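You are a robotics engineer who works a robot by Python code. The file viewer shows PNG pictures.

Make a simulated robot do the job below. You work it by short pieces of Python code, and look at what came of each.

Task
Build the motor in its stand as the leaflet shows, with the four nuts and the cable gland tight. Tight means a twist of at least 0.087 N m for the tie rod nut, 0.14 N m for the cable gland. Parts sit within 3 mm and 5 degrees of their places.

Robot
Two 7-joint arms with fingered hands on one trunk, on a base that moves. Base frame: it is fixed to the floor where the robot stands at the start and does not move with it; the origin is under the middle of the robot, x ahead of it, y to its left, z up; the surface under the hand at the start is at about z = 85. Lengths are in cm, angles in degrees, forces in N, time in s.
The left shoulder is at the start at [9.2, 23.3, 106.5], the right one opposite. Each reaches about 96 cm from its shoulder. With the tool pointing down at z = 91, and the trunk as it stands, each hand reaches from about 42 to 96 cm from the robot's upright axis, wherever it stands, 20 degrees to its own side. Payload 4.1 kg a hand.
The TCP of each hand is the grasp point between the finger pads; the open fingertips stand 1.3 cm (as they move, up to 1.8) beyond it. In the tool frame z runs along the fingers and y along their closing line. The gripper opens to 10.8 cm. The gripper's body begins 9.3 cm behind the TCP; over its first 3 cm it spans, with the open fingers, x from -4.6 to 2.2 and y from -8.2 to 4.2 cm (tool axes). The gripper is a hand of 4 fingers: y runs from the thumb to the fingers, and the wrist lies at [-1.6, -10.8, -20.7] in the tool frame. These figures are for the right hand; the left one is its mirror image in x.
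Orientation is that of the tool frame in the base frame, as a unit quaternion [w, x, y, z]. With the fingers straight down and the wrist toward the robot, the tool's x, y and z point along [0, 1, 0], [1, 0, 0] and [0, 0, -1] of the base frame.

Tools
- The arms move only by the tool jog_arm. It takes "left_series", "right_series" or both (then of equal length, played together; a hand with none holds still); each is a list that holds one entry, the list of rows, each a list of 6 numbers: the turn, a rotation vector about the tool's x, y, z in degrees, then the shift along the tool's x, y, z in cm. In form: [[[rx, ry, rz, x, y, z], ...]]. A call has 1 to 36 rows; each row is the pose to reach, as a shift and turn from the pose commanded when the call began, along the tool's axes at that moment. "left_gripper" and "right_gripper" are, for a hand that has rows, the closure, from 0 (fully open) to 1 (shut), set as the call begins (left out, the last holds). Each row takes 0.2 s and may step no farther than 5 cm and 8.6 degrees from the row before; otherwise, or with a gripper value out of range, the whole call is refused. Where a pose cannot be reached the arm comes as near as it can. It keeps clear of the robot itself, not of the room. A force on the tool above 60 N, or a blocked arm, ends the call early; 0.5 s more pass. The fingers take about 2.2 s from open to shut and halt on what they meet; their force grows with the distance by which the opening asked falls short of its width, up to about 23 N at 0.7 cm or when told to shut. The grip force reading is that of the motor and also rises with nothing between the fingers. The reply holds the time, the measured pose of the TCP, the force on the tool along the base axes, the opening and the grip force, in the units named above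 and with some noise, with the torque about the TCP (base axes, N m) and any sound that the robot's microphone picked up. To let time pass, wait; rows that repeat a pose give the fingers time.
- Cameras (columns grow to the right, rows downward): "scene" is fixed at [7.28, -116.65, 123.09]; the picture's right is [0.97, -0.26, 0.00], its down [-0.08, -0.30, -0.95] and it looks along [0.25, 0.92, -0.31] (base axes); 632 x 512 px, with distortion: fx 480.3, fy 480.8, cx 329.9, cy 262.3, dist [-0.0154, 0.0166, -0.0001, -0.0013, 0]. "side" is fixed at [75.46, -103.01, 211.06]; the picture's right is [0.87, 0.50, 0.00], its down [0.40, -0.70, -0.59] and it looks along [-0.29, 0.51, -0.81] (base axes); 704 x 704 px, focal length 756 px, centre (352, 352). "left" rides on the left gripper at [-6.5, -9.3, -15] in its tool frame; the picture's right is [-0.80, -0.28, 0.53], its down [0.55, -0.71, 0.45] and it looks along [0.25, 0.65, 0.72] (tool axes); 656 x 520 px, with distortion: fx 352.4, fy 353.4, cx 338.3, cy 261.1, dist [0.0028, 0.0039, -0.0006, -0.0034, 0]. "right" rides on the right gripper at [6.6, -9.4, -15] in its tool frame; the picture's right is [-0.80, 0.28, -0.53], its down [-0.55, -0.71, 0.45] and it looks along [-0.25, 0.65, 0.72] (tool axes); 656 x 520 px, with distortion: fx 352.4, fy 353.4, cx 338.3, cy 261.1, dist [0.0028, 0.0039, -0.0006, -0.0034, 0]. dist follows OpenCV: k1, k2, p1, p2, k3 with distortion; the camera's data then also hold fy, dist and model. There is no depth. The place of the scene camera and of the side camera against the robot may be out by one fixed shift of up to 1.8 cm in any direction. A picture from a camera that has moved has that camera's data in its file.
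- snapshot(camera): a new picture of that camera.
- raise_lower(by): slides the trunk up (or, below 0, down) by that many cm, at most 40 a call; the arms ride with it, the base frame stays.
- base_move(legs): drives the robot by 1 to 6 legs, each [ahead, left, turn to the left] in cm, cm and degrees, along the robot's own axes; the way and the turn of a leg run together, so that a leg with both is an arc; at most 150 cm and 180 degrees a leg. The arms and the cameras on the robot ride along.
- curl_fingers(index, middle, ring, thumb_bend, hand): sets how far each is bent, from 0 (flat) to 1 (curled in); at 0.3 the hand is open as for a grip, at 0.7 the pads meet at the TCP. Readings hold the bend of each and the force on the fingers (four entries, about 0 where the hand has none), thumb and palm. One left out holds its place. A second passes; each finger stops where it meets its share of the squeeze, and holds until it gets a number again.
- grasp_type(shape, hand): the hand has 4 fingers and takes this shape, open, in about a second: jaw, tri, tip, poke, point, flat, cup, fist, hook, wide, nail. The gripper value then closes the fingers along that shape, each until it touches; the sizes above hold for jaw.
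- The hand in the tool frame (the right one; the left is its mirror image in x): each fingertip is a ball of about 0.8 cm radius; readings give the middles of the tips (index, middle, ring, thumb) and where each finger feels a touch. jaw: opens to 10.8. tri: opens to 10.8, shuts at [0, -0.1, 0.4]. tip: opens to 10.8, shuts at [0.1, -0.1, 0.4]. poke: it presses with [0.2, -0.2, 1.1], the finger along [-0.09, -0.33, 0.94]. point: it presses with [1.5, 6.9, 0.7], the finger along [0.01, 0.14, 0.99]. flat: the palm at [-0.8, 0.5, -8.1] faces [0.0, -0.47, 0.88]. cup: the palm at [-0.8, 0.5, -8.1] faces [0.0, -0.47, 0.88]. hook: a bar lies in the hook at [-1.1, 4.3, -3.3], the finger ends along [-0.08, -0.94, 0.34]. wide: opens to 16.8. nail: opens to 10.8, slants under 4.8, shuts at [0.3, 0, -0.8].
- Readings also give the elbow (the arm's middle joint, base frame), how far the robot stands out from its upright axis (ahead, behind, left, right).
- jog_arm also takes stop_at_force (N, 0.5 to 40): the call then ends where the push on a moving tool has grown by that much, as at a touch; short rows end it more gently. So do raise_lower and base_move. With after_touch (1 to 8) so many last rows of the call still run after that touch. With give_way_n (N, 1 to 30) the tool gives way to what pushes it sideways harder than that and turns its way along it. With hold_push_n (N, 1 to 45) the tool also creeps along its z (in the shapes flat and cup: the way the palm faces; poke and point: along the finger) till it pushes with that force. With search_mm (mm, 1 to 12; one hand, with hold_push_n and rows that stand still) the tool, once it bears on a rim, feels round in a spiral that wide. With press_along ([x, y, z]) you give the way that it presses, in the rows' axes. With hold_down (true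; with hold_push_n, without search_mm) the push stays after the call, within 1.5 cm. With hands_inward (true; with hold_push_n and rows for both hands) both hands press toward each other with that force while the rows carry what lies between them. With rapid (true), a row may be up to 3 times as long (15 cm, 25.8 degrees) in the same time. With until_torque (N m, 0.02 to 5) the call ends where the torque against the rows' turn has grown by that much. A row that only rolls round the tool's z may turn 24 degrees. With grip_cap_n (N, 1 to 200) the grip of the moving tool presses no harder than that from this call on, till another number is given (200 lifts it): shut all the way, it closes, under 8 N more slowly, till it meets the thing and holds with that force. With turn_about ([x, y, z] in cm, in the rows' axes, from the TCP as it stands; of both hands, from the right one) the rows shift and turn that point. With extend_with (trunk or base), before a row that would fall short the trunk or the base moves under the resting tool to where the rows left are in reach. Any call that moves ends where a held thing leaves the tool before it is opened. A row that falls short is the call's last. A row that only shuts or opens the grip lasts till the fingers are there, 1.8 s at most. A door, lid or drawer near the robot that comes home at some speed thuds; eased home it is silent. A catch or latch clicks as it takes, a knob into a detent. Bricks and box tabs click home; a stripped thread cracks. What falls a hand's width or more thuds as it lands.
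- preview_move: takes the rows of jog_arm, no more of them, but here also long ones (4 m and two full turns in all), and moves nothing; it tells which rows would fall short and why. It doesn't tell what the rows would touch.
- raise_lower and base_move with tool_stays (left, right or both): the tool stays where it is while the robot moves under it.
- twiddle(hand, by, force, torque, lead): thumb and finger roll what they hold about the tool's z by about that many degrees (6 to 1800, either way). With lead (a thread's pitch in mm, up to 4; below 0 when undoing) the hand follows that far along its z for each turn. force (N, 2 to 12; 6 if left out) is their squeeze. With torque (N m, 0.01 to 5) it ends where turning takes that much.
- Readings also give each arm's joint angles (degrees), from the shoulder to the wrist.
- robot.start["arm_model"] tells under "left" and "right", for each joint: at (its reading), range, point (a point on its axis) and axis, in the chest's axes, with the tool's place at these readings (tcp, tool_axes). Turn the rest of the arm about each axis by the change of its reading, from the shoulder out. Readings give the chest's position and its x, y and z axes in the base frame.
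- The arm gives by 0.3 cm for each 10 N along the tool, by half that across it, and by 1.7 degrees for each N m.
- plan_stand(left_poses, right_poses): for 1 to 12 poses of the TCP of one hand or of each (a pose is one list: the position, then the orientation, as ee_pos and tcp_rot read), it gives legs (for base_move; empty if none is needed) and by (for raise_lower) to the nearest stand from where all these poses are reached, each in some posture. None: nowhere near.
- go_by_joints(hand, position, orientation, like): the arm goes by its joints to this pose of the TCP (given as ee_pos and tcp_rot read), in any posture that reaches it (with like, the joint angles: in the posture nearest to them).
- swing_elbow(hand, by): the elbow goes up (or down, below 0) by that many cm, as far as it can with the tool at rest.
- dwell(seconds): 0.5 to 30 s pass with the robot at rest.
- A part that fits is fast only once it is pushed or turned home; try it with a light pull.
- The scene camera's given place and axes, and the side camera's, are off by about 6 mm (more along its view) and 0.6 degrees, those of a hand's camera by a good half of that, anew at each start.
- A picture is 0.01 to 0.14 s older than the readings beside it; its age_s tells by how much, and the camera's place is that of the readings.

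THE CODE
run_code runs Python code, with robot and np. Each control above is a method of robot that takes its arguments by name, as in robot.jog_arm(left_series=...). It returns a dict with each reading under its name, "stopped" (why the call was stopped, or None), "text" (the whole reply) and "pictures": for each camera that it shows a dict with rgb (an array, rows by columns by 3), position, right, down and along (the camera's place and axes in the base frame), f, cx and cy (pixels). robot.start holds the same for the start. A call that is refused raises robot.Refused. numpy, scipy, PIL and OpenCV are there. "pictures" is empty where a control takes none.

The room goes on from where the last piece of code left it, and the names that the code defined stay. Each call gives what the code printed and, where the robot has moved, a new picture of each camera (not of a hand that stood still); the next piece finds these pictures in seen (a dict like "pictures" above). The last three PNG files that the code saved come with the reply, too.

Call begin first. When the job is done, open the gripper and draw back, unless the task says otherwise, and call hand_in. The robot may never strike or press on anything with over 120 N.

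Request:
begin()

```text
The code runs in /workdir/runs/start0.
clock: 0.0
left_ee_pos: [67.46, -0.37, 110.43]
left_tcp_rot: [-0.001, 0.707, 0.707, 0.001]
left_wrist_force: [-0.6, 0.2, -0.5]
left_torque: [-0.01, 0.01, -0.02]
left_gripper_width: 10.77
left_grip_force: 0.1
left_shape: jaw
left_bend: [0.3, 0.3, 0.3, 0.3]
left_finger forces: [0.0, 0.0, 0.1, 0.0, 0.1, 0.0]
left_fingertips: [[-0.9, 6.17, 0.4], [1.01, 6.16, 0.36], [2.78, 6.2, -0.01], [0.67, -6.1, 0.18]]
left_joint angles: [92.2, 29.8, -44.9, 95.1, 59.3, -110.4, 70.5]
left_elbow: [46.95, 28.33, 111.57]
right_ee_pos: [44.2, -51.06, 114.69]
right_tcp_rot: [-0.001, 0.708, 0.707, 0.0]
right_wrist_force: [-0.7, -0.3, -0.2]
right_torque: [0.0, -0.01, 0.0]
right_gripper_width: 10.77
right_grip_force: 0.1
right_shape: jaw
right_bend: [0.3, 0.3, 0.3, 0.3]
right_finger forces: [0.0, 0.0, 0.0, 0.0, 0.1, 0.0]
right_fingertips: [[0.85, 6.11, 0.38], [-0.94, 6.24, 0.41], [-2.79, 6.19, -0.02], [-0.67, -6.16, 0.2]]
right_joint angles: [8.6, 96.9, 41.5, 115.5, 99.6, -99.2, 32.2]
right_elbow: [10.53, -61.44, 111.33]
trunk travel left (down, up): [-55.0, 39.0]
robot x, y, heading: [0.32, 0.05, 0.0]
stands out: [75.6, 28.9, 35.1, 69.0]
chest position: [0.47, -0.25, 104.35]
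chest axes: [[1.0, 0.0, -0.0035], [0.0, 1.0, 0.002], [0.0035, -0.002, 1.0]]
at 0 s; pictures: scene, right, left, side
```

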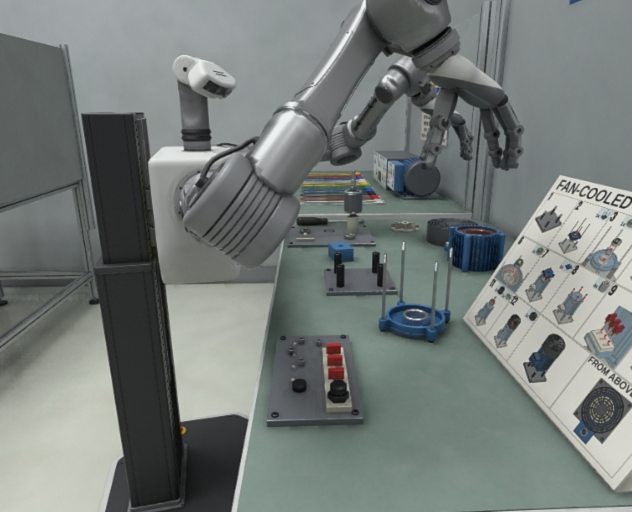

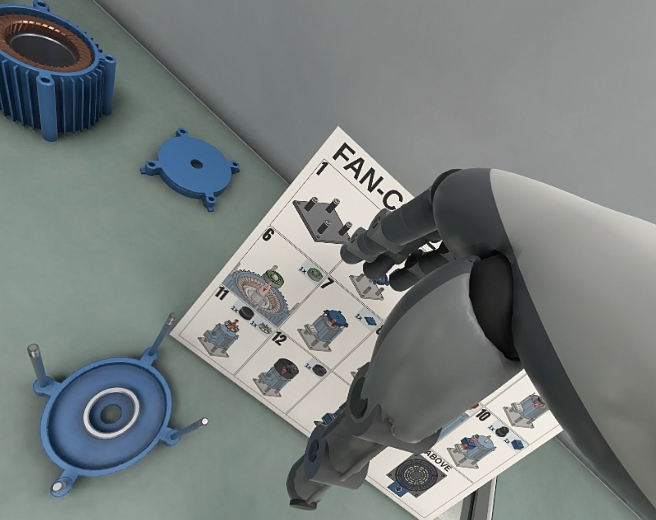

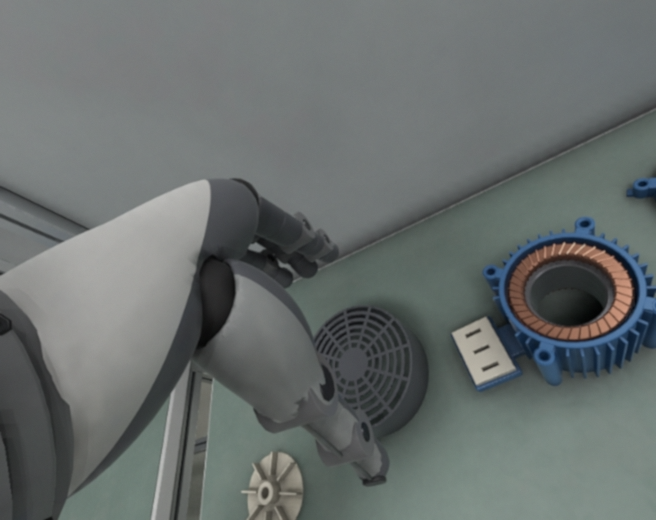

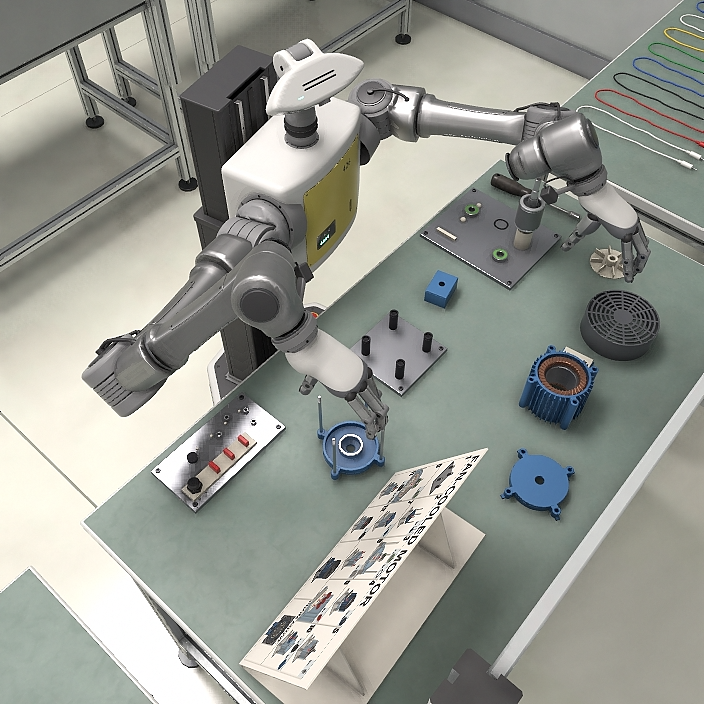

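```python
import os, json, time
from PIL import Image
import cv2
print(os.getcwd())
print(robot.start.keys())
for k,v in robot.start['pictures'].items():
    print(k, {a:(b if a!='rgb' else b.shape) for a,b in v.items()})
print(json.dumps(robot.start['arm_model'], default=str))
print([a for a in dir(robot) if not a.startswith('_')])
im=Image.fromarray(robot.start['pictures']['side']['rgb'])
im.crop((400,130,704,434)).resize((1216,1216),Image.LANCZOS).save('a.png')
im.crop((130,280,500,704)).resize((1110,1272),Image.LANCZOS).save('b.png')
Image.fromarray(robot.start['pictures']['scene']['rgb']).crop((250,150,632,512)).resize((1337,1267),Image.LANCZOS).save('c.png')
```

```text
/workdir/runs/start0
dict_keys(['stopped', 'text', 'clock', 'left_ee_pos', 'left_tcp_rot', 'left_wrist_force', 'left_torque', 'left_gripper_width', 'left_grip_force', 'left_shape', 'left_bend', 'left_finger forces', 'left_fingertips', 'left_joint angles', 'left_elbow', 'right_ee_pos', 'right_tcp_rot', 'right_wrist_force', 'right_torque', 'right_gripper_width', 'right_grip_force', 'right_shape', 'right_bend', 'right_finger forces', 'right_fingertips', 'right_joint angles', 'right_elbow', 'trunk travel left (down, up)', 'robot x, y, heading', 'stands out', 'chest position', 'chest axes', 'pictures', 'arm_model'])
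scene {'position': array([   7.28, -116.65,  123.09]), 'right': array([ 0.9658, -0.2595,  0.    ]), 'down': array([-0.08  , -0.2978, -0.9513]), 'along': array([ 0.2468,  0.9187, -0.3084]), 'f': 480.3, 'cx': 329.9, 'cy': 262.3, 'fy': 480.8, 'dist': array([-0.0154,  0.0166, -0.0001, -0.0013,  0.    ]), 'model': 'radial', 'age_s': 0.11, 'rgb': (512, 632, 3)}
right {'position': array([ 34.94, -44.68, 129.84]), 'right': array([ 0.2833, -0.7992,  0.5302]), 'down': array([-0.7068, -0.5476, -0.4478]), 'along': array([ 0.6482, -0.2479, -0.72  ]), 'f': 352.4, 'cx': 338.3, 'cy': 261.1, 'fy': 353.4, 'dist': array([ 0.0028,  0.0039, -0.0006, -0.0034,  0.    ]), 'model': 'radial', 'age_s': 0.135, 'rgb': (520, 656, 3)}
left {'position': array([ 58.19,  -6.96, 125.45]), 'right': array([-0.2831, -0.7971, -0.5333]), 'down': array([-0.7061,  0.5496, -0.4466]), 'along': array([ 0.6491,  0.2501, -0.7185]), 'f': 352.4, 'cx': 338.3, 'cy': 261.1, 'fy': 353.4, 'dist': array([ 0.0028,  0.0039, -0.0006, -0.0034,  0.    ]), 'model': 'radial', 'age_s': 0.112, 'rgb': (520, 656, 3)}
side {'position': array([  75.46, -103.01,  211.06]), 'right': array([0.8676, 0.4973, 0.    ]), 'down': array([ 0.4014, -0.7003, -0.5903]), 'along': array([-0.2935,  0.5121, -0.8072]), 'f': 756.1, 'cx': 352.0, 'cy': 352.0, 'age_s': 0.11, 'rgb': (704, 704, 3)}
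{"left": {"at": [92.22, 29.84, -44.9, 95.14, 59.26, -110.41, 70.52], "range": [[-66.0, 170.0], [-23.0, 147.0], [-147.0, 147.0], [2.0, 144.0], [-164.0, 164.0], [-115.0, 115.0], [-172.0, 172.0]], "point": [[6.63, 16.78, 0.02], [8.8, 23.47, 2.17], [19.99, 25.75, 3.36], [46.51, 28.33, 7.66], [50.0, 19.39, 13.08], [55.73, 1.77, 27.34], [59.07, 1.76, 22.97]], "axis": [[0.001, -0.9559, -0.2936], [-0.0421, -0.2934, 0.9551], [-0.9746, -0.1983, -0.1038], [0.1855, -0.4554, -0.8708], [-0.0376, 0.8822, -0.4694], [-0.7492, -0.3357, -0.571], [-0.6066, 0.0018, 0.795]], "slides": [false, false, false, false, false, false, false], "tcp": [66.68, 0.1, 6.72], "tool_axes": [[-0.0008, 1.0, -0.0029], [1.0, 0.0008, 0.0061], [0.0061, -0.0029, -1.0]]}, "right": {"at": [8.59, 96.85, 41.45, 115.47, 99.58, -99.22, 32.17], "range": [[-66.0, 170.0], [-23.0, 147.0], [-147.0, 147.0], [2.0, 144.0], [-164.0, 164.0], [-115.0, 115.0], [-172.0, 172.0]], "point": [[6.63, -16.36, 0.09], [6.96, -23.71, 0.13], [7.26, -35.1, 1.54], [9.99, -61.34, 7.24], [16.93, -58.44, 15.31], [32.43, -52.12, 31.62], [35.76, -52.13, 27.25]], "axis": [[-0.001, -0.9547, 0.2974], [-0.9883, -0.0444, -0.1461], [0.0264, -0.992, 0.1234], [-0.767, 0.0591, 0.639], [0.5675, 0.5272, 0.6325], [0.423, -0.8457, 0.3254], [0.6064, -0.0026, -0.7952]], "slides": [false, false, false, false, false, false, false], "tcp": [43.37, -50.57, 10.99], "tool_axes": [[0.0004, 1.0, -0.003], [1.0, -0.0004, 0.0057], [0.0057, -0.003, -1.0]]}}
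['Refused', 'start']
at 0 s; pictures: a.png, b.png, c.png
```

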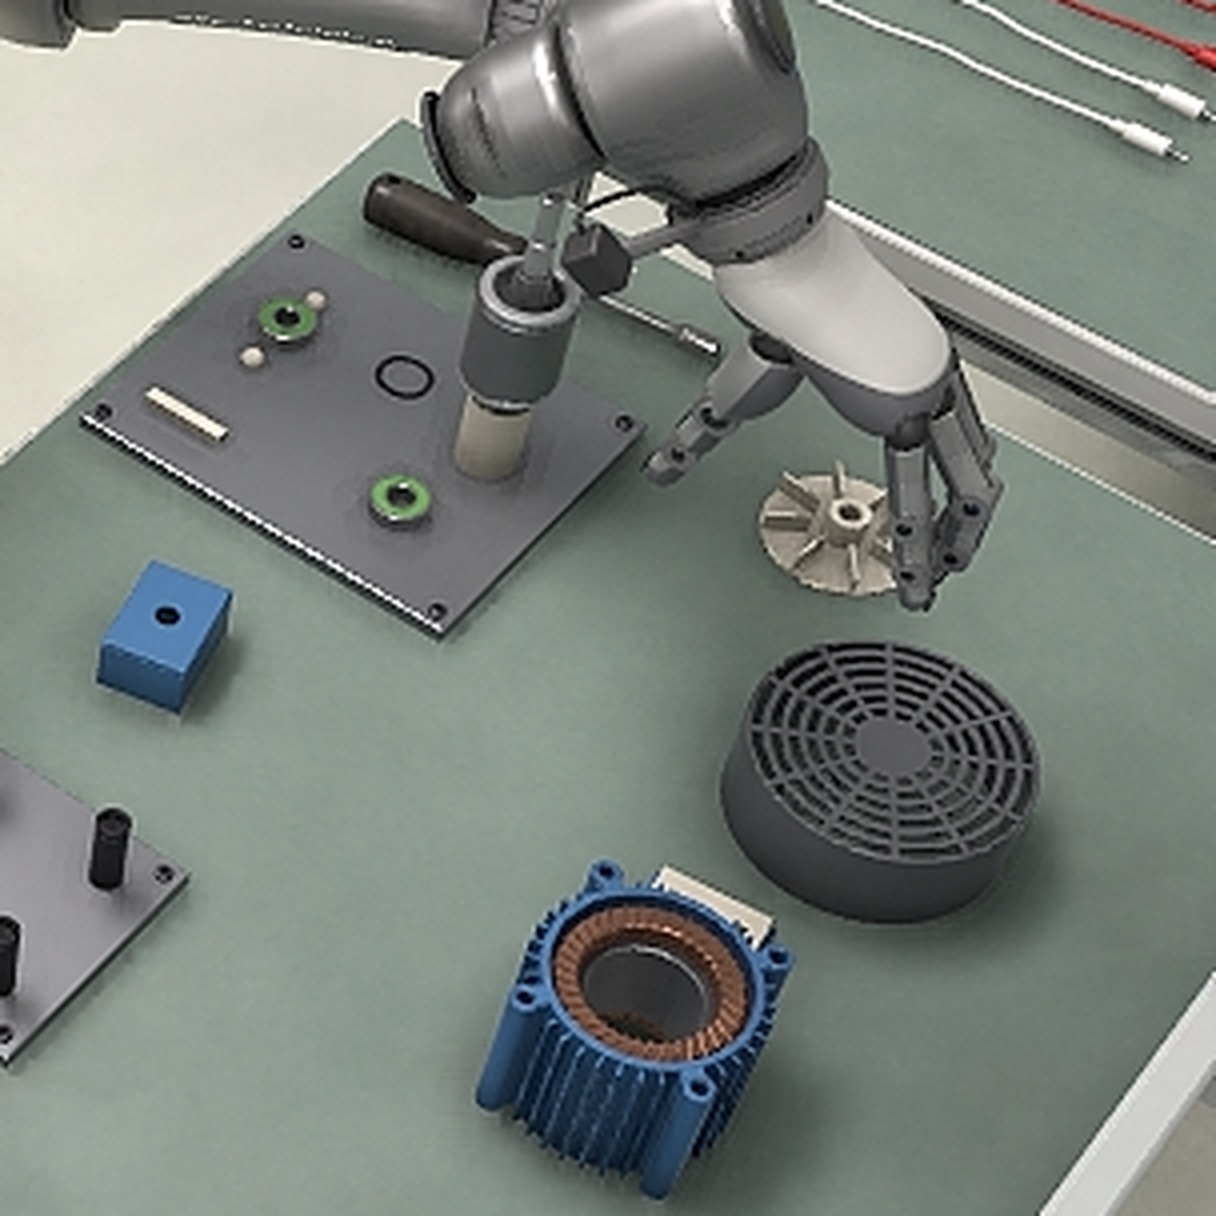

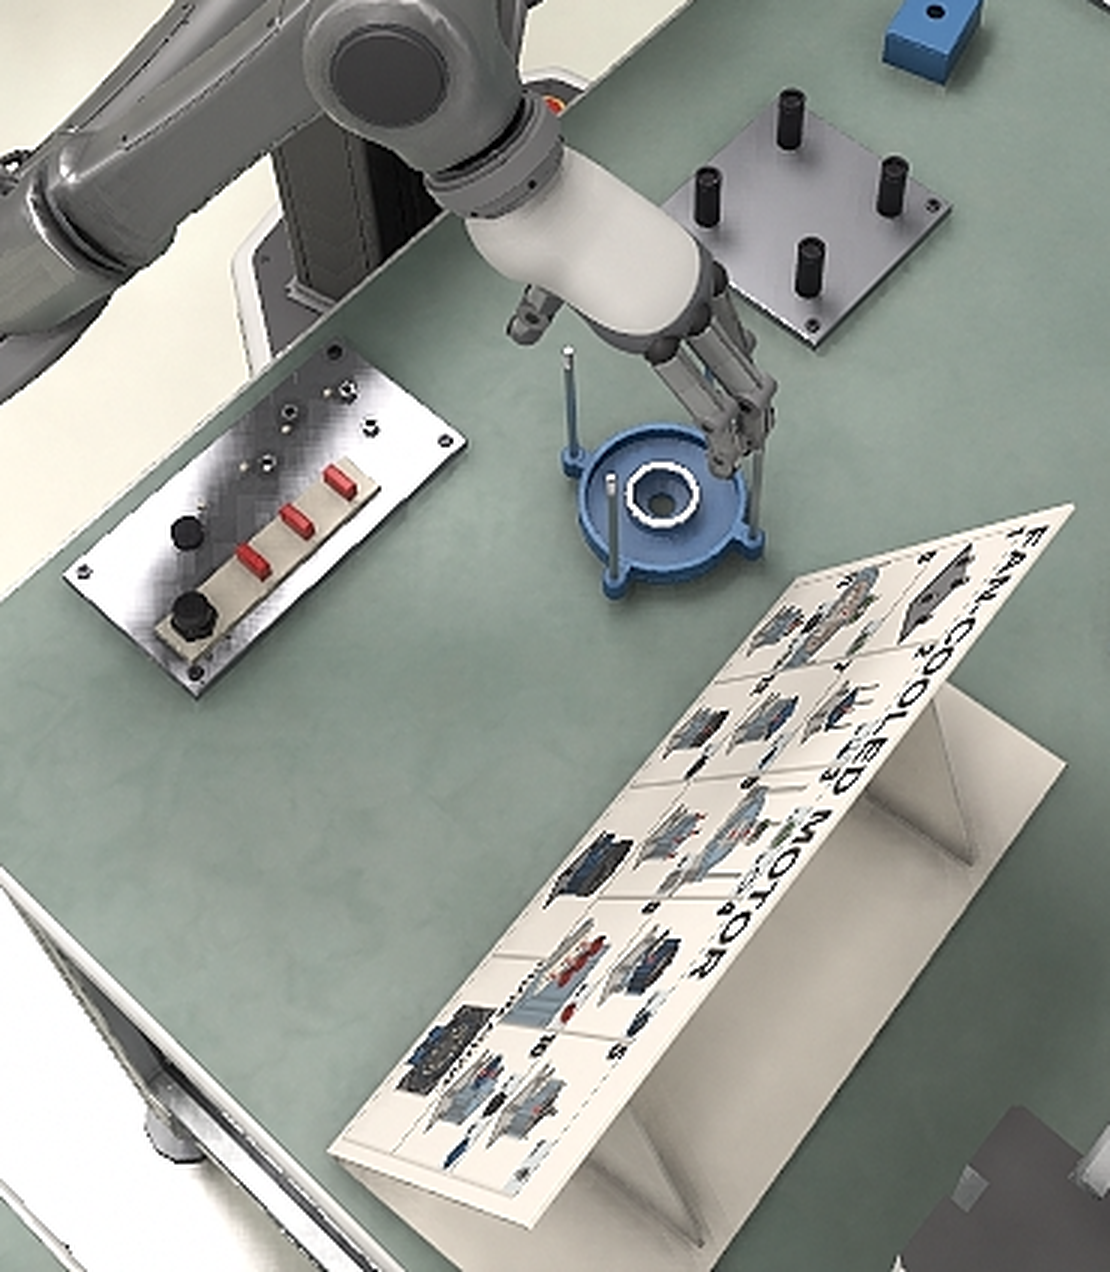

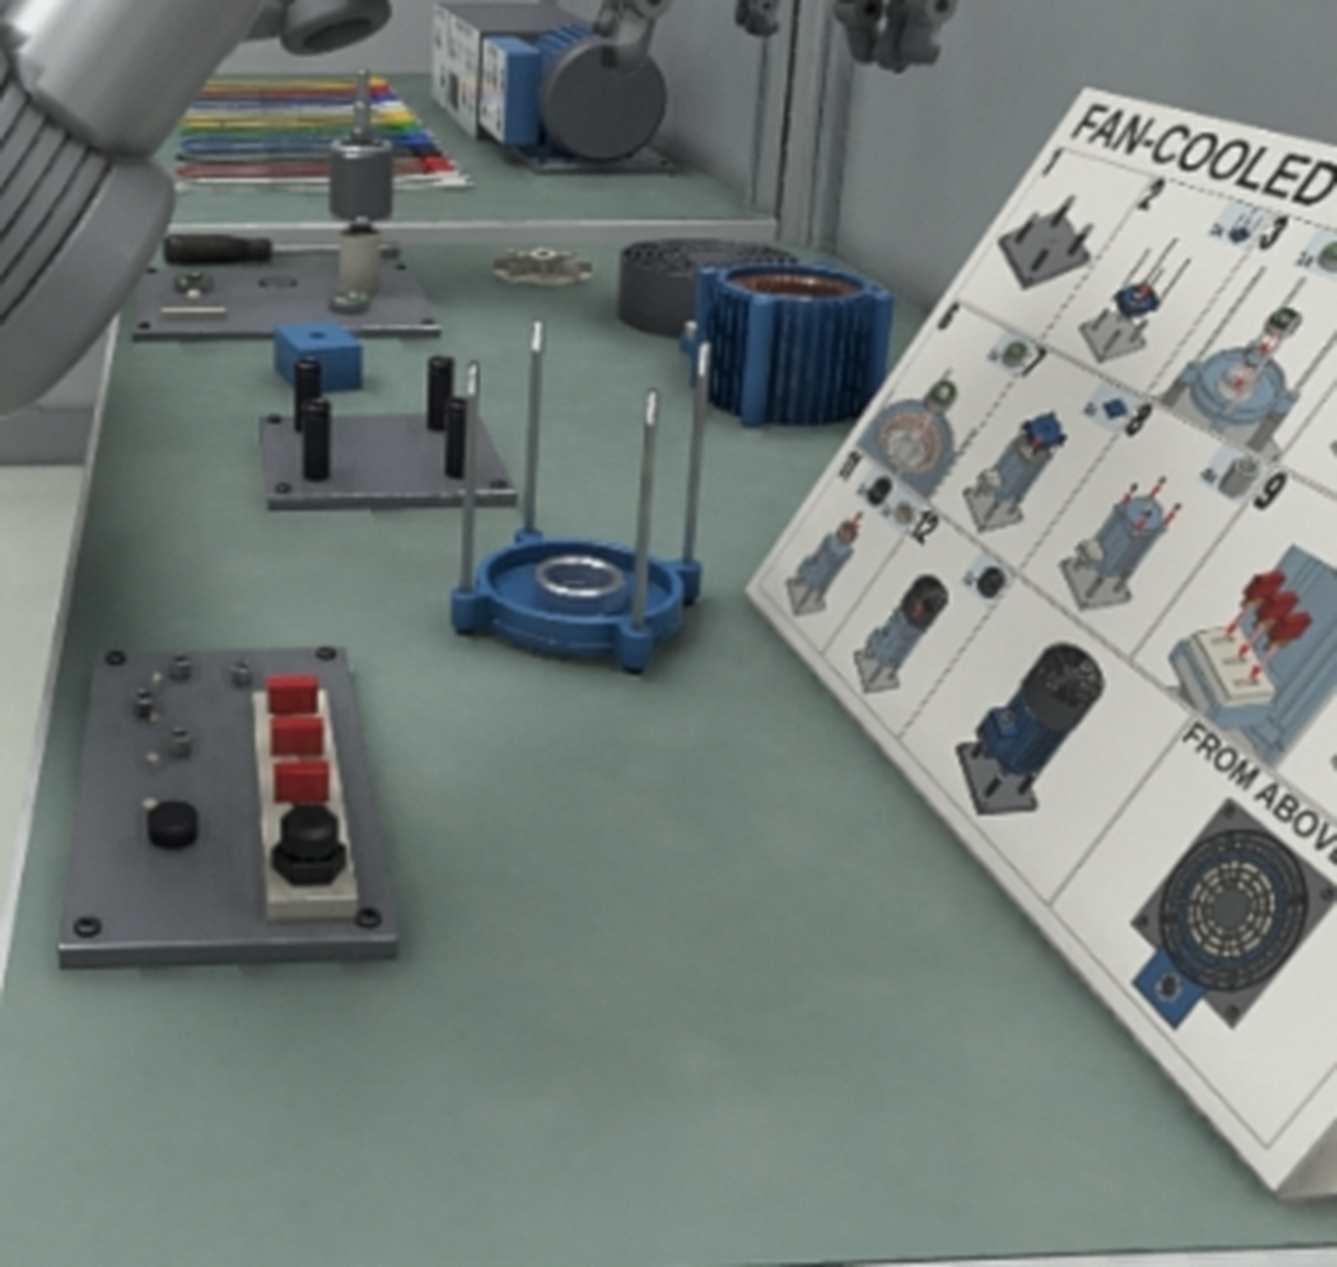

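```python
lib = r'''
import numpy as np, cv2, json, time, pickle
from PIL import Image, ImageDraw
from scipy.spatial.transform import Rotation as Rot, Slerp
from scipy.optimize import least_squares
np.set_printoptions(precision=2, suppress=True, linewidth=160)
A=lambda *a: np.array(a[0] if len(a)==1 else a, float)
def q2R(q): return Rot.from_quat([q[1],q[2],q[3],q[0]]).as_matrix()
def R2q(R):
    q=Rot.from_matrix(R).as_quat(); return [float(q[3]),float(q[0]),float(q[1]),float(q[2])]
def Rv(v): return Rot.from_rotvec(np.radians(A(v))).as_matrix()
def Rz(a): return Rv([0,0,a])
def Rx(a): return Rv([a,0,0])
def Ry(a): return Rv([0,a,0])
def rv(R): return np.degrees(Rot.from_matrix(R).as_rotvec())
DOWN=np.array([[0,1,0],[1,0,0],[0,0,-1.]]).T
def Kd(c):
    K=np.array([[c['f'],0,c['cx']],[0,c.get('fy',c['f']),c['cy']],[0,0,1.]])
    return K, A(c.get('dist',np.zeros(5)))
def camR(c): return np.array([c['right'],c['down'],c['along']],float)
def proj(c,P):
    P=A(P); one=P.ndim==1; P=np.atleast_2d(P)
    X=(P-c['position'])@camR(c).T
    K,d=Kd(c)
    x=X[:,0]/X[:,2]; y=X[:,1]/X[:,2]; r2=x*x+y*y
    k=1+d[0]*r2+d[1]*r2*r2+d[4]*r2**3
    xd=x*k+2*d[2]*x*y+d[3]*(r2+2*x*x); yd=y*k+d[2]*(r2+2*y*y)+2*d[3]*x*y
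    uv=np.stack([K[0,0]*xd+K[0,2],K[1,1]*yd+K[1,2]],1)
    return uv[0] if one else uv
def ray(c,uv):
    K,d=Kd(c)
    n=cv2.undistortPoints(A(uv).reshape(1,1,2),K,d).ravel()
    v=camR(c).T@A(n[0],n[1],1); return v/np.linalg.norm(v)
def onz(c,uv,z):
    v=ray(c,uv); return c['position']+v*(z-c['position'][2])/v[2]
def onplane(c,uv,p0,n):
    v=ray(c,uv); return c['position']+v*((A(p0)-c['position'])@n)/(v@n)
def tri(obs):
    M=np.zeros((3,3)); b=np.zeros(3)
    for c,uv in obs:
        v=ray(c,uv); N=np.eye(3)-np.outer(v,v); M+=N; b+=N@c['position']
    P=np.linalg.solve(M,b)
    return P, np.array([np.linalg.norm(proj(c,P)-A(uv)) for c,uv in obs])
def crop(c,box,s,name=None,grid=0,marks=(),gain=1.0):
    rgb=c['rgb'] if isinstance(c,dict) else c
    if gain!=1: rgb=(255*(rgb/255.)**(1/gain)).astype(np.uint8)
    x0,y0,x1,y1=[int(round(b)) for b in box]
    im=Image.fromarray(rgb).crop((x0,y0,x1,y1)).resize((int((x1-x0)*s),int((y1-y0)*s)),Image.BICUBIC)
    d=ImageDraw.Draw(im)
    T=lambda u,v:((u-x0+.5)*s,(v-y0+.5)*s)
    if grid:
        for u in range(-(-x0//grid)*grid,x1,grid):
            X=T(u,0)[0]; d.line([X,0,X,8],fill=(255,255,0)); d.line([X,im.size[1]-8,X,im.size[1]],fill=(255,255,0)); d.text((X+2,8),str(u),fill=(255,255,0))
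        for v in range(-(-y0//grid)*grid,y1,grid):
            Y=T(0,v)[1]; d.line([0,Y,8,Y],fill=(255,255,0)); d.line([im.size[0]-8,Y,im.size[0],Y],fill=(255,255,0)); d.text((10,Y-5),str(v),fill=(255,255,0))
    for m in marks:
        col=(255,0,0)
        if isinstance(m,tuple) and len(m)==2 and isinstance(m[1],(tuple,str)): m,col=m
        m=A(m)
        if m.ndim==1:
            X,Y=T(*m); d.line([X-5,Y,X+5,Y],fill=col); d.line([X,Y-5,X,Y+5],fill=col)
        else:
            for p in m:
                X,Y=T(*p); d.ellipse([X-.8,Y-.8,X+.8,Y+.8],fill=col)
    if name: im.save(name)
    return im
def tile(ims,name,cols=None):
    cols=cols or len(ims); rows=-(-len(ims)//cols)
    w=max(i.size[0] for i in ims); h=max(i.size[1] for i in ims)
    o=Image.new('RGB',(w*cols,h*rows))
    for k,i in enumerate(ims): o.paste(i,((k%cols)*w,(k//cols)*h))
    o.save(name)
def circ(c,r,n=48,R=None):
    t=np.linspace(0,2*np.pi,n,endpoint=False)
    P=np.stack([r*np.cos(t),r*np.sin(t),0*t],1)
    if R is not None: P=P@R.T
    return A(c)+P
'''
open('lib1.py','w').write(lib); exec(lib)
S0=robot.start['pictures']
sd,sc,l0,r0=S0['side'],S0['scene'],S0['left'],S0['right']
for n,uv in dict(leafBL=(395,473),leafTL=(487,448),leafBR=(240,664),leafTR=(306,689),stand=(398,355),shield=(351,452),box=(441,292),rotor=(523,246),fan=(609,262),cowl=(620,335),stator=(560,400),endshield=(540,481),tray1a=(151,472),tray1b=(195,512),tray1c=(285,427),tray1d=(241,392),tray2a=(420,234),tray2b=(510,289),tray2c=(562,237),tray2d=(473,186),benchc=(83,522),benchd=(500,160),benchfar=(700,385),driver=(510,184),drivertip=(578,216)).items():
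    print(n,onz(sd,uv,85))
print(tri([(sd,(487,448.5)),(sc,(560.5,175.5)),(r0,(337,126))]))
print(tri([(sd,(395,473)),(sc,(463.5,319)),(r0,(170,335))]))
print(tri([(sd,(240,664)),(sc,(615,490))]))
print(tri([(sd,(195.5,511)),(sc,(363,419))]))
```

```text
leafBL [ 50.31 -43.13  85.  ]
leafTL [ 62.94 -29.85  85.  ]
leafBR [ 44.7  -85.08  85.  ]
leafTR [ 55.75 -83.02  85.  ]
stand [ 38.22 -18.99  85.  ]
shield [ 41.06 -43.37  85.  ]
box [38.45  0.81 85.  ]
rotor [48.74 22.75 85.  ]
fan [67.53 27.76 85.  ]
cowl [76.25  8.79 85.  ]
stator [ 71.08 -12.8   85.  ]
endshield [ 74.17 -31.33  85.  ]
tray1a [ 11.03 -65.4   85.  ]
tray1b [ 22.89 -67.76  85.  ]
tray1c [ 27.33 -44.98  85.  ]
tray1d [ 15.37 -42.56  85.  ]
tray2a [26.43 14.42 85.  ]
tray2b [51.24  9.14 85.  ]
tray2c [55.5  29.96 85.  ]
tray2d [30.29 35.67 85.  ]
benchc [  6.8  -79.17  85.  ]
benchd [32.19 47.98 85.  ]
benchfar [94.13  4.5  85.  ]
driver [37.91 40.87 85.  ]
drivertip [56.33 38.46 85.  ]
(array([ 66.26, -46.14, 111.73]), array([5.9 , 7.49, 6.83]))
(array([ 50.92, -44.21,  85.93]), array([3.84, 7.67, 8.19]))
(array([ 45.3 , -85.8 ,  86.13]), array([4.36, 7.6 ]))
(array([ 24.  , -68.41,  86.48]), array([3.55, 5.05]))
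at 0 s; pictures: none, as the robot has not moved
```

```python
lib2 = r'''
ST={'r':dict(robot.start)}
LOG=[]
def upd(r):
    ST['r'].update({k:v for k,v in r.items() if k!='pictures'}); ST['last']=r
    return r
def pose(h):
    r=ST['r']; return A(r[h+'_ee_pos']), q2R(r[h+'_tcp_rot'])
def F(h): return A(ST['r'][h+'_wrist_force'])
def TQ(h): return A(ST['r'][h+'_torque'])
def brief(h,tag=''):
    r=ST['r']; p,R=pose(h)
    yaw=np.degrees(np.arctan2(R[1,1],R[0,1])); tilt=np.degrees(np.arccos(np.clip(-R[2,2],-1,1)))
    print(f"{tag}[{h[0]}] t={r['clock']:.0f} p={p} yaw={yaw:.1f} tilt={tilt:.1f} F={F(h)} T={TQ(h)} w={r[h+'_gripper_width']} g={r[h+'_grip_force']} ff={r[h+'_finger forces']}", ('STOP:'+str(r['stopped'])) if r.get('stopped') else '', extra())
KNOWN=('clock','left_','right_','trunk travel','robot x','stands out','chest ','at ')
def extra():
    t=ST['r'].get('text','')
    return ' | '.join(l for l in t.split('\n') if l.strip() and not l.startswith(KNOWN))
def mkrows(p0,R0,wps,step=3.0,astep=7.0):
    rows=[]; pp,Rp=p0,R0
    for p,R in wps:
        p=A(p); R=Rp if R is None else R
        d=rv(Rp.T@R)
        n=max(1,int(np.ceil(max(np.linalg.norm(p-pp)/step,np.linalg.norm(d)/astep)-1e-6)))
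        for k in range(1,n+1):
            t=k/n; Rk=Rp@Rv(d*t); pk=pp+(p-pp)*t
            rows.append([float(x) for x in list(rv(R0.T@Rk))+list(R0.T@(pk-p0))])
        pp,Rp=p,R
    return rows
def jog(h,rows,grip=None,**kw):
    a={h+'_series':[[[float(x) for x in r] for r in rows]]}
    if grip is not None: a[h+'_gripper']=float(grip)
    return upd(robot.jog_arm(**a,**kw))
def prev(h,wps):
    p0,R0=pose(h)
    rows=mkrows(p0,R0,wps,step=15,astep=25)
    r=robot.preview_move(**{h+'_series':[rows]}); return r['text']
def go(h,p=None,R=None,via=(),step=3.0,astep=7.0,hold=0,quiet=False,**kw):
    p0,R0=pose(h)
    p=p0 if p is None else A(p); R=R0 if R is None else R
    rows=mkrows(p0,R0,list(via)+[(p,R)],step,astep)
    rows+= [rows[-1]]*hold
    base=(p0,R0)
    while rows:
        ch=rows[:36]; rest=rows[36:]
        r=jog(h,ch,**kw)
        if r['stopped'] or not rest: break
        Rl=Rv(ch[-1][:3]); pl=A(ch[-1][3:])
        rows=[list(rv(Rl.T@Rv(x[:3])))+list(Rl.T@(A(x[3:])-pl)) for x in rest]
    if not quiet: brief(h)
    return r
def rel(h,d,**kw):
    p,R=pose(h); return go(h,p+A(d),R,**kw)
def snap(cam):
    r=robot.snapshot(camera=cam); upd(r); return r['pictures'][cam]
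def TD(yaw): return Rz(yaw)@DOWN
CAMP={'right':A(6.6,-9.4,-15),'left':A(-6.5,-9.3,-15)}
'''
open('lib2.py','w').write(lib2); exec(lib2)
for h in ('left','right'):
    p,R=pose(h); c=S0[h]; print(h,R.T@(c['position']-p), camR(c)@R)
print(prev('right',[(A(38,-68,106),TD(-10))]))
r=robot.snapshot(camera='right'); print(r.keys(), r['text'])
```

```text
left [ -6.55  -9.27 -15.04] [[-0.8  -0.28  0.53]
 [ 0.55 -0.71  0.45]
 [ 0.25  0.65  0.72]]
right [  6.39  -9.29 -15.13] [[-0.8   0.28 -0.53]
 [-0.55 -0.71  0.45]
 [-0.25  0.65  0.72]]
every row is in reach
right fingertips at the last pose, as now bent (base frame): [[44.0, -68.0, 105.8], [43.8, -69.9, 105.8], [43.5, -71.7, 106.2], [31.7, -67.5, 106.0]]
dict_keys(['stopped', 'text', 'taken', 'pictures']) taken
at 0 s; pictures: scene, side
```

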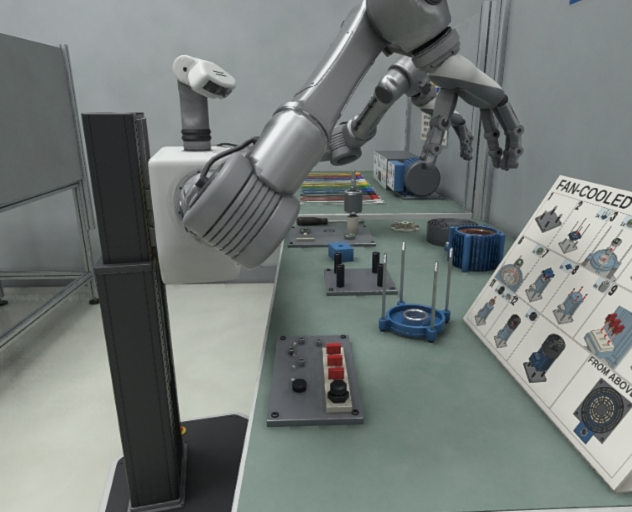

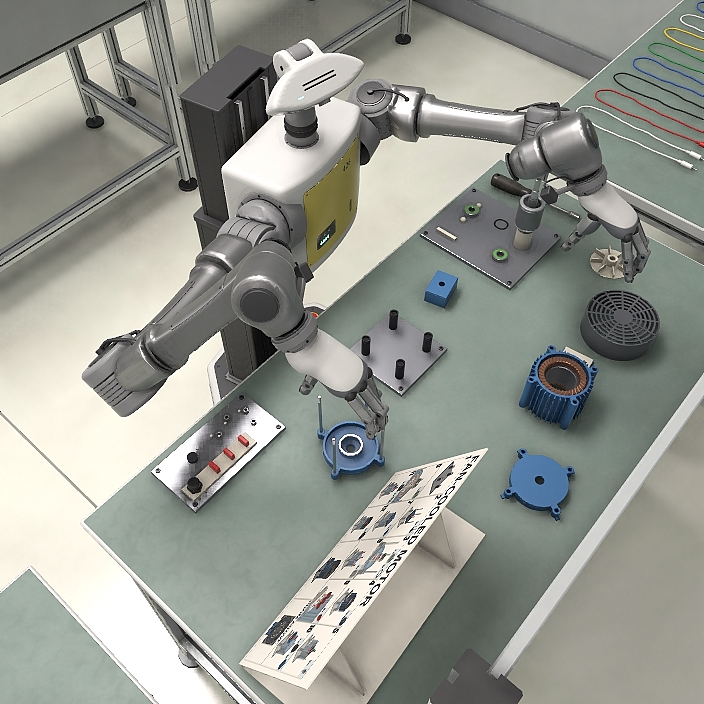

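```python
r=go('right',A(38,-70,104),TD(-12),via=[(A(38,-66,114),TD(-10))])
print(r['text'])
LO=A(66.26,-46.14,111.73); LU=A(45.3,-85.8,86.13)-A(50.92,-44.21,85.93); LU/=np.linalg.norm(LU)
LV=A(50.92,-44.21,85.93)-LO; LV-=LU*(LV@LU); LV/=np.linalg.norm(LV)
def rect(c,o,u,v,box,s):
    x0,y0,x1,y1=box
    xs=np.arange(x0,x1,1/s); ys=np.arange(y0,y1,1/s)
    X,Y=np.meshgrid(xs,ys); P=o+X[...,None]*u+Y[...,None]*v
    uv=proj(c,P.reshape(-1,3)).reshape(len(ys),len(xs),2).astype(np.float32)
    return Image.fromarray(cv2.remap(c['rgb'],uv[...,0],uv[...,1],cv2.INTER_CUBIC))
c=snap('right'); rect(c,LO,LU,LV,(-2,-2,44,32),28).save('a.png')
```

```text
[r] t=3 p=[ 37.84 -69.9  104.2 ] yaw=-11.8 tilt=0.2 F=[ 0.2 -0.5  0.4] T=[-0.01  0.    0.02] w=10.77 g=0.0 ff=[0.1, 0.0, 0.0, 0.0, 0.1, 0.0]  right joints allow a turn about the tool's z of: [90.0, -80.0]
clock: 3.2
left_ee_pos: [67.44, -0.38, 110.46]
left_tcp_rot: [-0.001, 0.707, 0.707, 0.001]
left_wrist_force: [-0.4, 0.4, 0.1]
left_torque: [-0.02, 0.0, -0.03]
left_gripper_width: 10.77
left_grip_force: 0.0
left_shape: jaw
left_bend: [0.3, 0.3, 0.3, 0.3]
left_finger forces: [0.0, 0.1, 0.0, 0.0, 0.0, 0.1]
left_fingertips: [[-0.9, 6.17, 0.4], [1.01, 6.16, 0.36], [2.78, 6.2, -0.01], [0.67, -6.1, 0.18]]
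left_joint angles: [92.2, 29.8, -44.9, 95.0, 59.3, -110.4, 70.4]
left_elbow: [46.95, 28.33, 111.57]
right_ee_pos: [37.84, -69.9, 104.2]
right_tcp_rot: [0.001, 0.776, 0.631, -0.001]
right_wrist_force: [0.2, -0.5, 0.4]
right_torque: [-0.01, 0.0, 0.02]
right_gripper_width: 10.77
right_grip_force: 0.0
right_shape: jaw
right_bend: [0.3, 0.3, 0.3, 0.3]
right_finger forces: [0.1, 0.0, 0.0, 0.0, 0.1, 0.0]
right_fingertips: [[0.85, 6.11, 0.38], [-0.94, 6.24, 0.41], [-2.79, 6.19, -0.02], [-0.67, -6.16, 0.2]]
right_joint angles: [-16.0, 79.7, 60.7, 106.4, 82.2, -99.9, 12.8]
right_elbow: [4.01, -61.95, 100.3]
right joints allow a turn about the tool's z of: [90.0, -80.0]
trunk travel left (down, up): [-55.0, 39.0]
robot x, y, heading: [0.32, 0.05, 0.0]
stands out: [75.6, 28.9, 35.0, 75.3]
chest position: [0.42, -0.28, 104.33]
chest axes: [[1.0, 0.0, -0.0031], [0.0, 1.0, 0.0023], [0.0031, -0.0023, 1.0]]
at 3 s; pictures: scene, right, side, a.png
```

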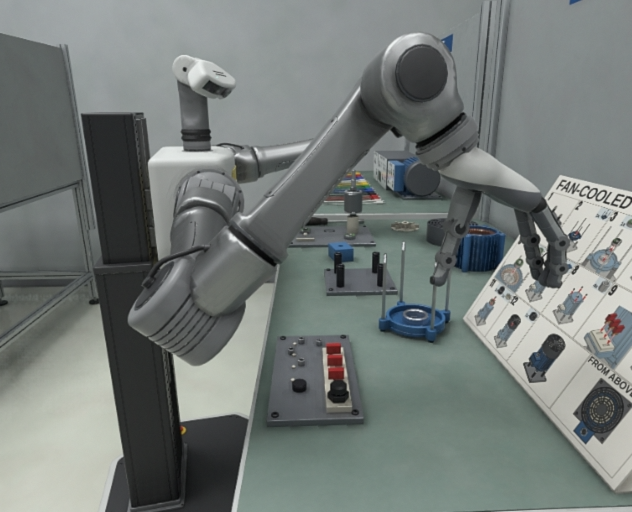

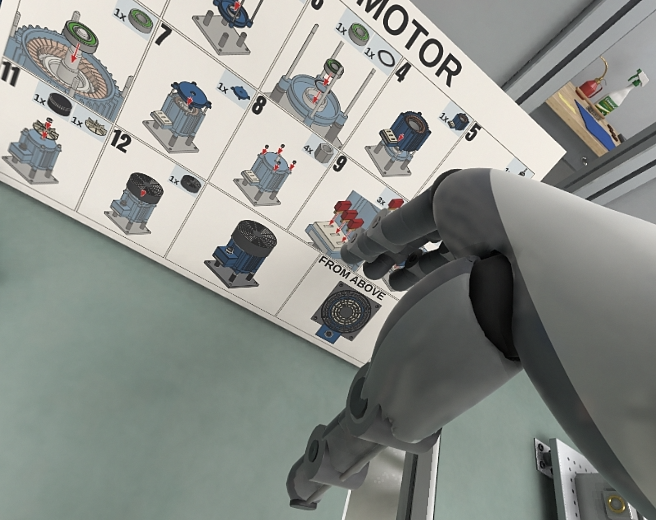

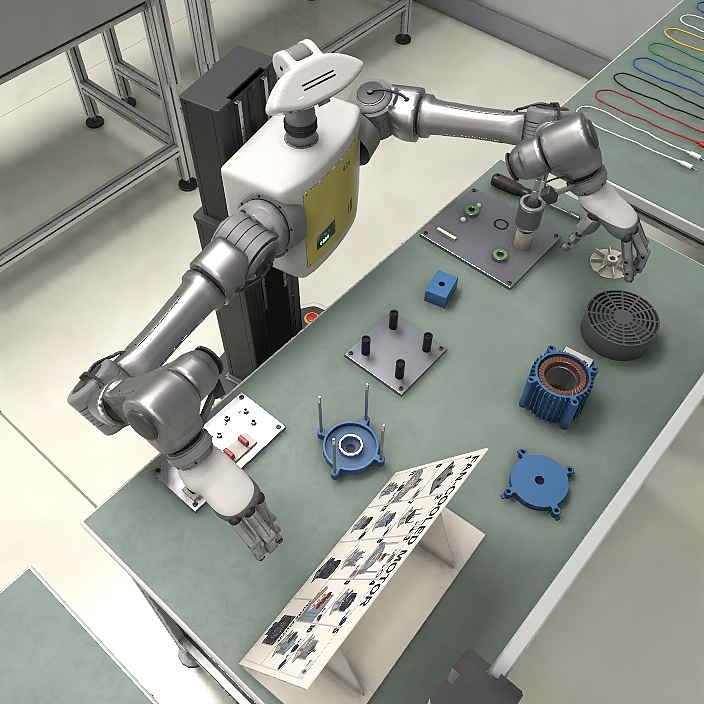

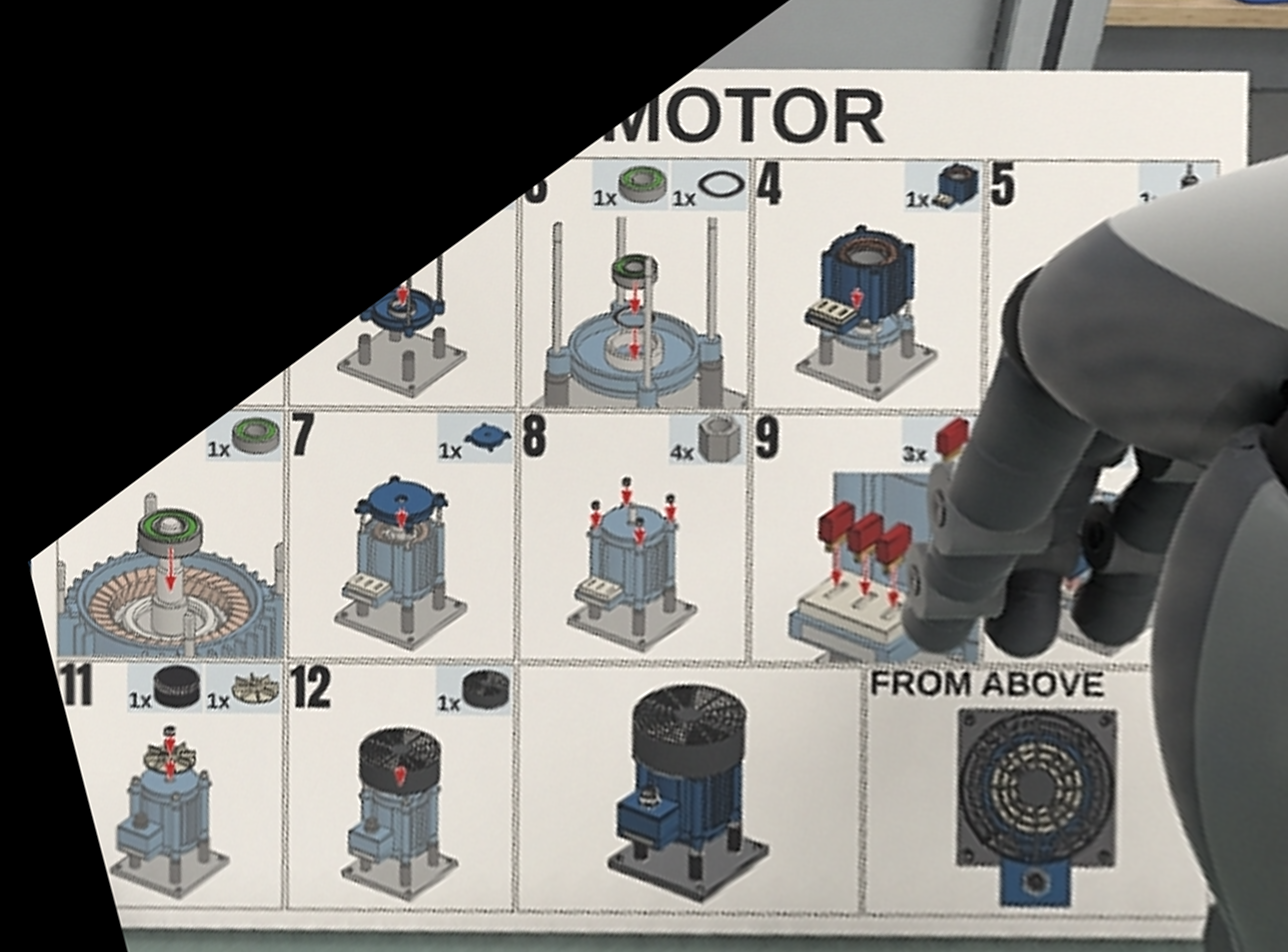

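```python
print(prev('right',[(A(42,-87,108),TD(-30))]))
r=go('right',A(42,-87,108),TD(-30))
c1=snap('right'); rect(c1,LO,LU,LV,(16,2,44,32),40).save('a.png')
r=go('right',A(47,-62,111),TD(-15),via=[(A(42,-75,111),TD(-20))])
c2=snap('right'); rect(c2,LO,LU,LV,(-2,-1,27,32),36).save('b.png')
```

```text
every row is in reach
right fingertips at the last pose, as now bent (base frame): [[47.7, -89.3, 107.6], [46.8, -91.0, 107.6], [45.9, -92.5, 108.0], [36.3, -84.5, 107.8]]
[r] t=5 p=[ 42.03 -87.32 107.8 ] yaw=-29.8 tilt=0.3 F=[0.4 0.1 0.5] T=[ 0.01 -0.04 -0.01] w=10.77 g=0.0 ff=[0.0, 0.0, 0.1, 0.0, 0.0, 0.1]  right joints allow a turn about the tool's z of: [100.0, -10.0]
[r] t=8 p=[ 47.12 -61.63 111.11] yaw=-15.5 tilt=0.3 F=[-0.2 -0.1  0.6] T=[0.02 0.   0.  ] w=10.77 g=0.0 ff=[0.0, 0.0, 0.0, 0.0, 0.0, 0.0]  right joints allow a turn about the tool's z of: [130.0, -100.0]
at 8 s; pictures: scene, right, side, a.png, b.png
```

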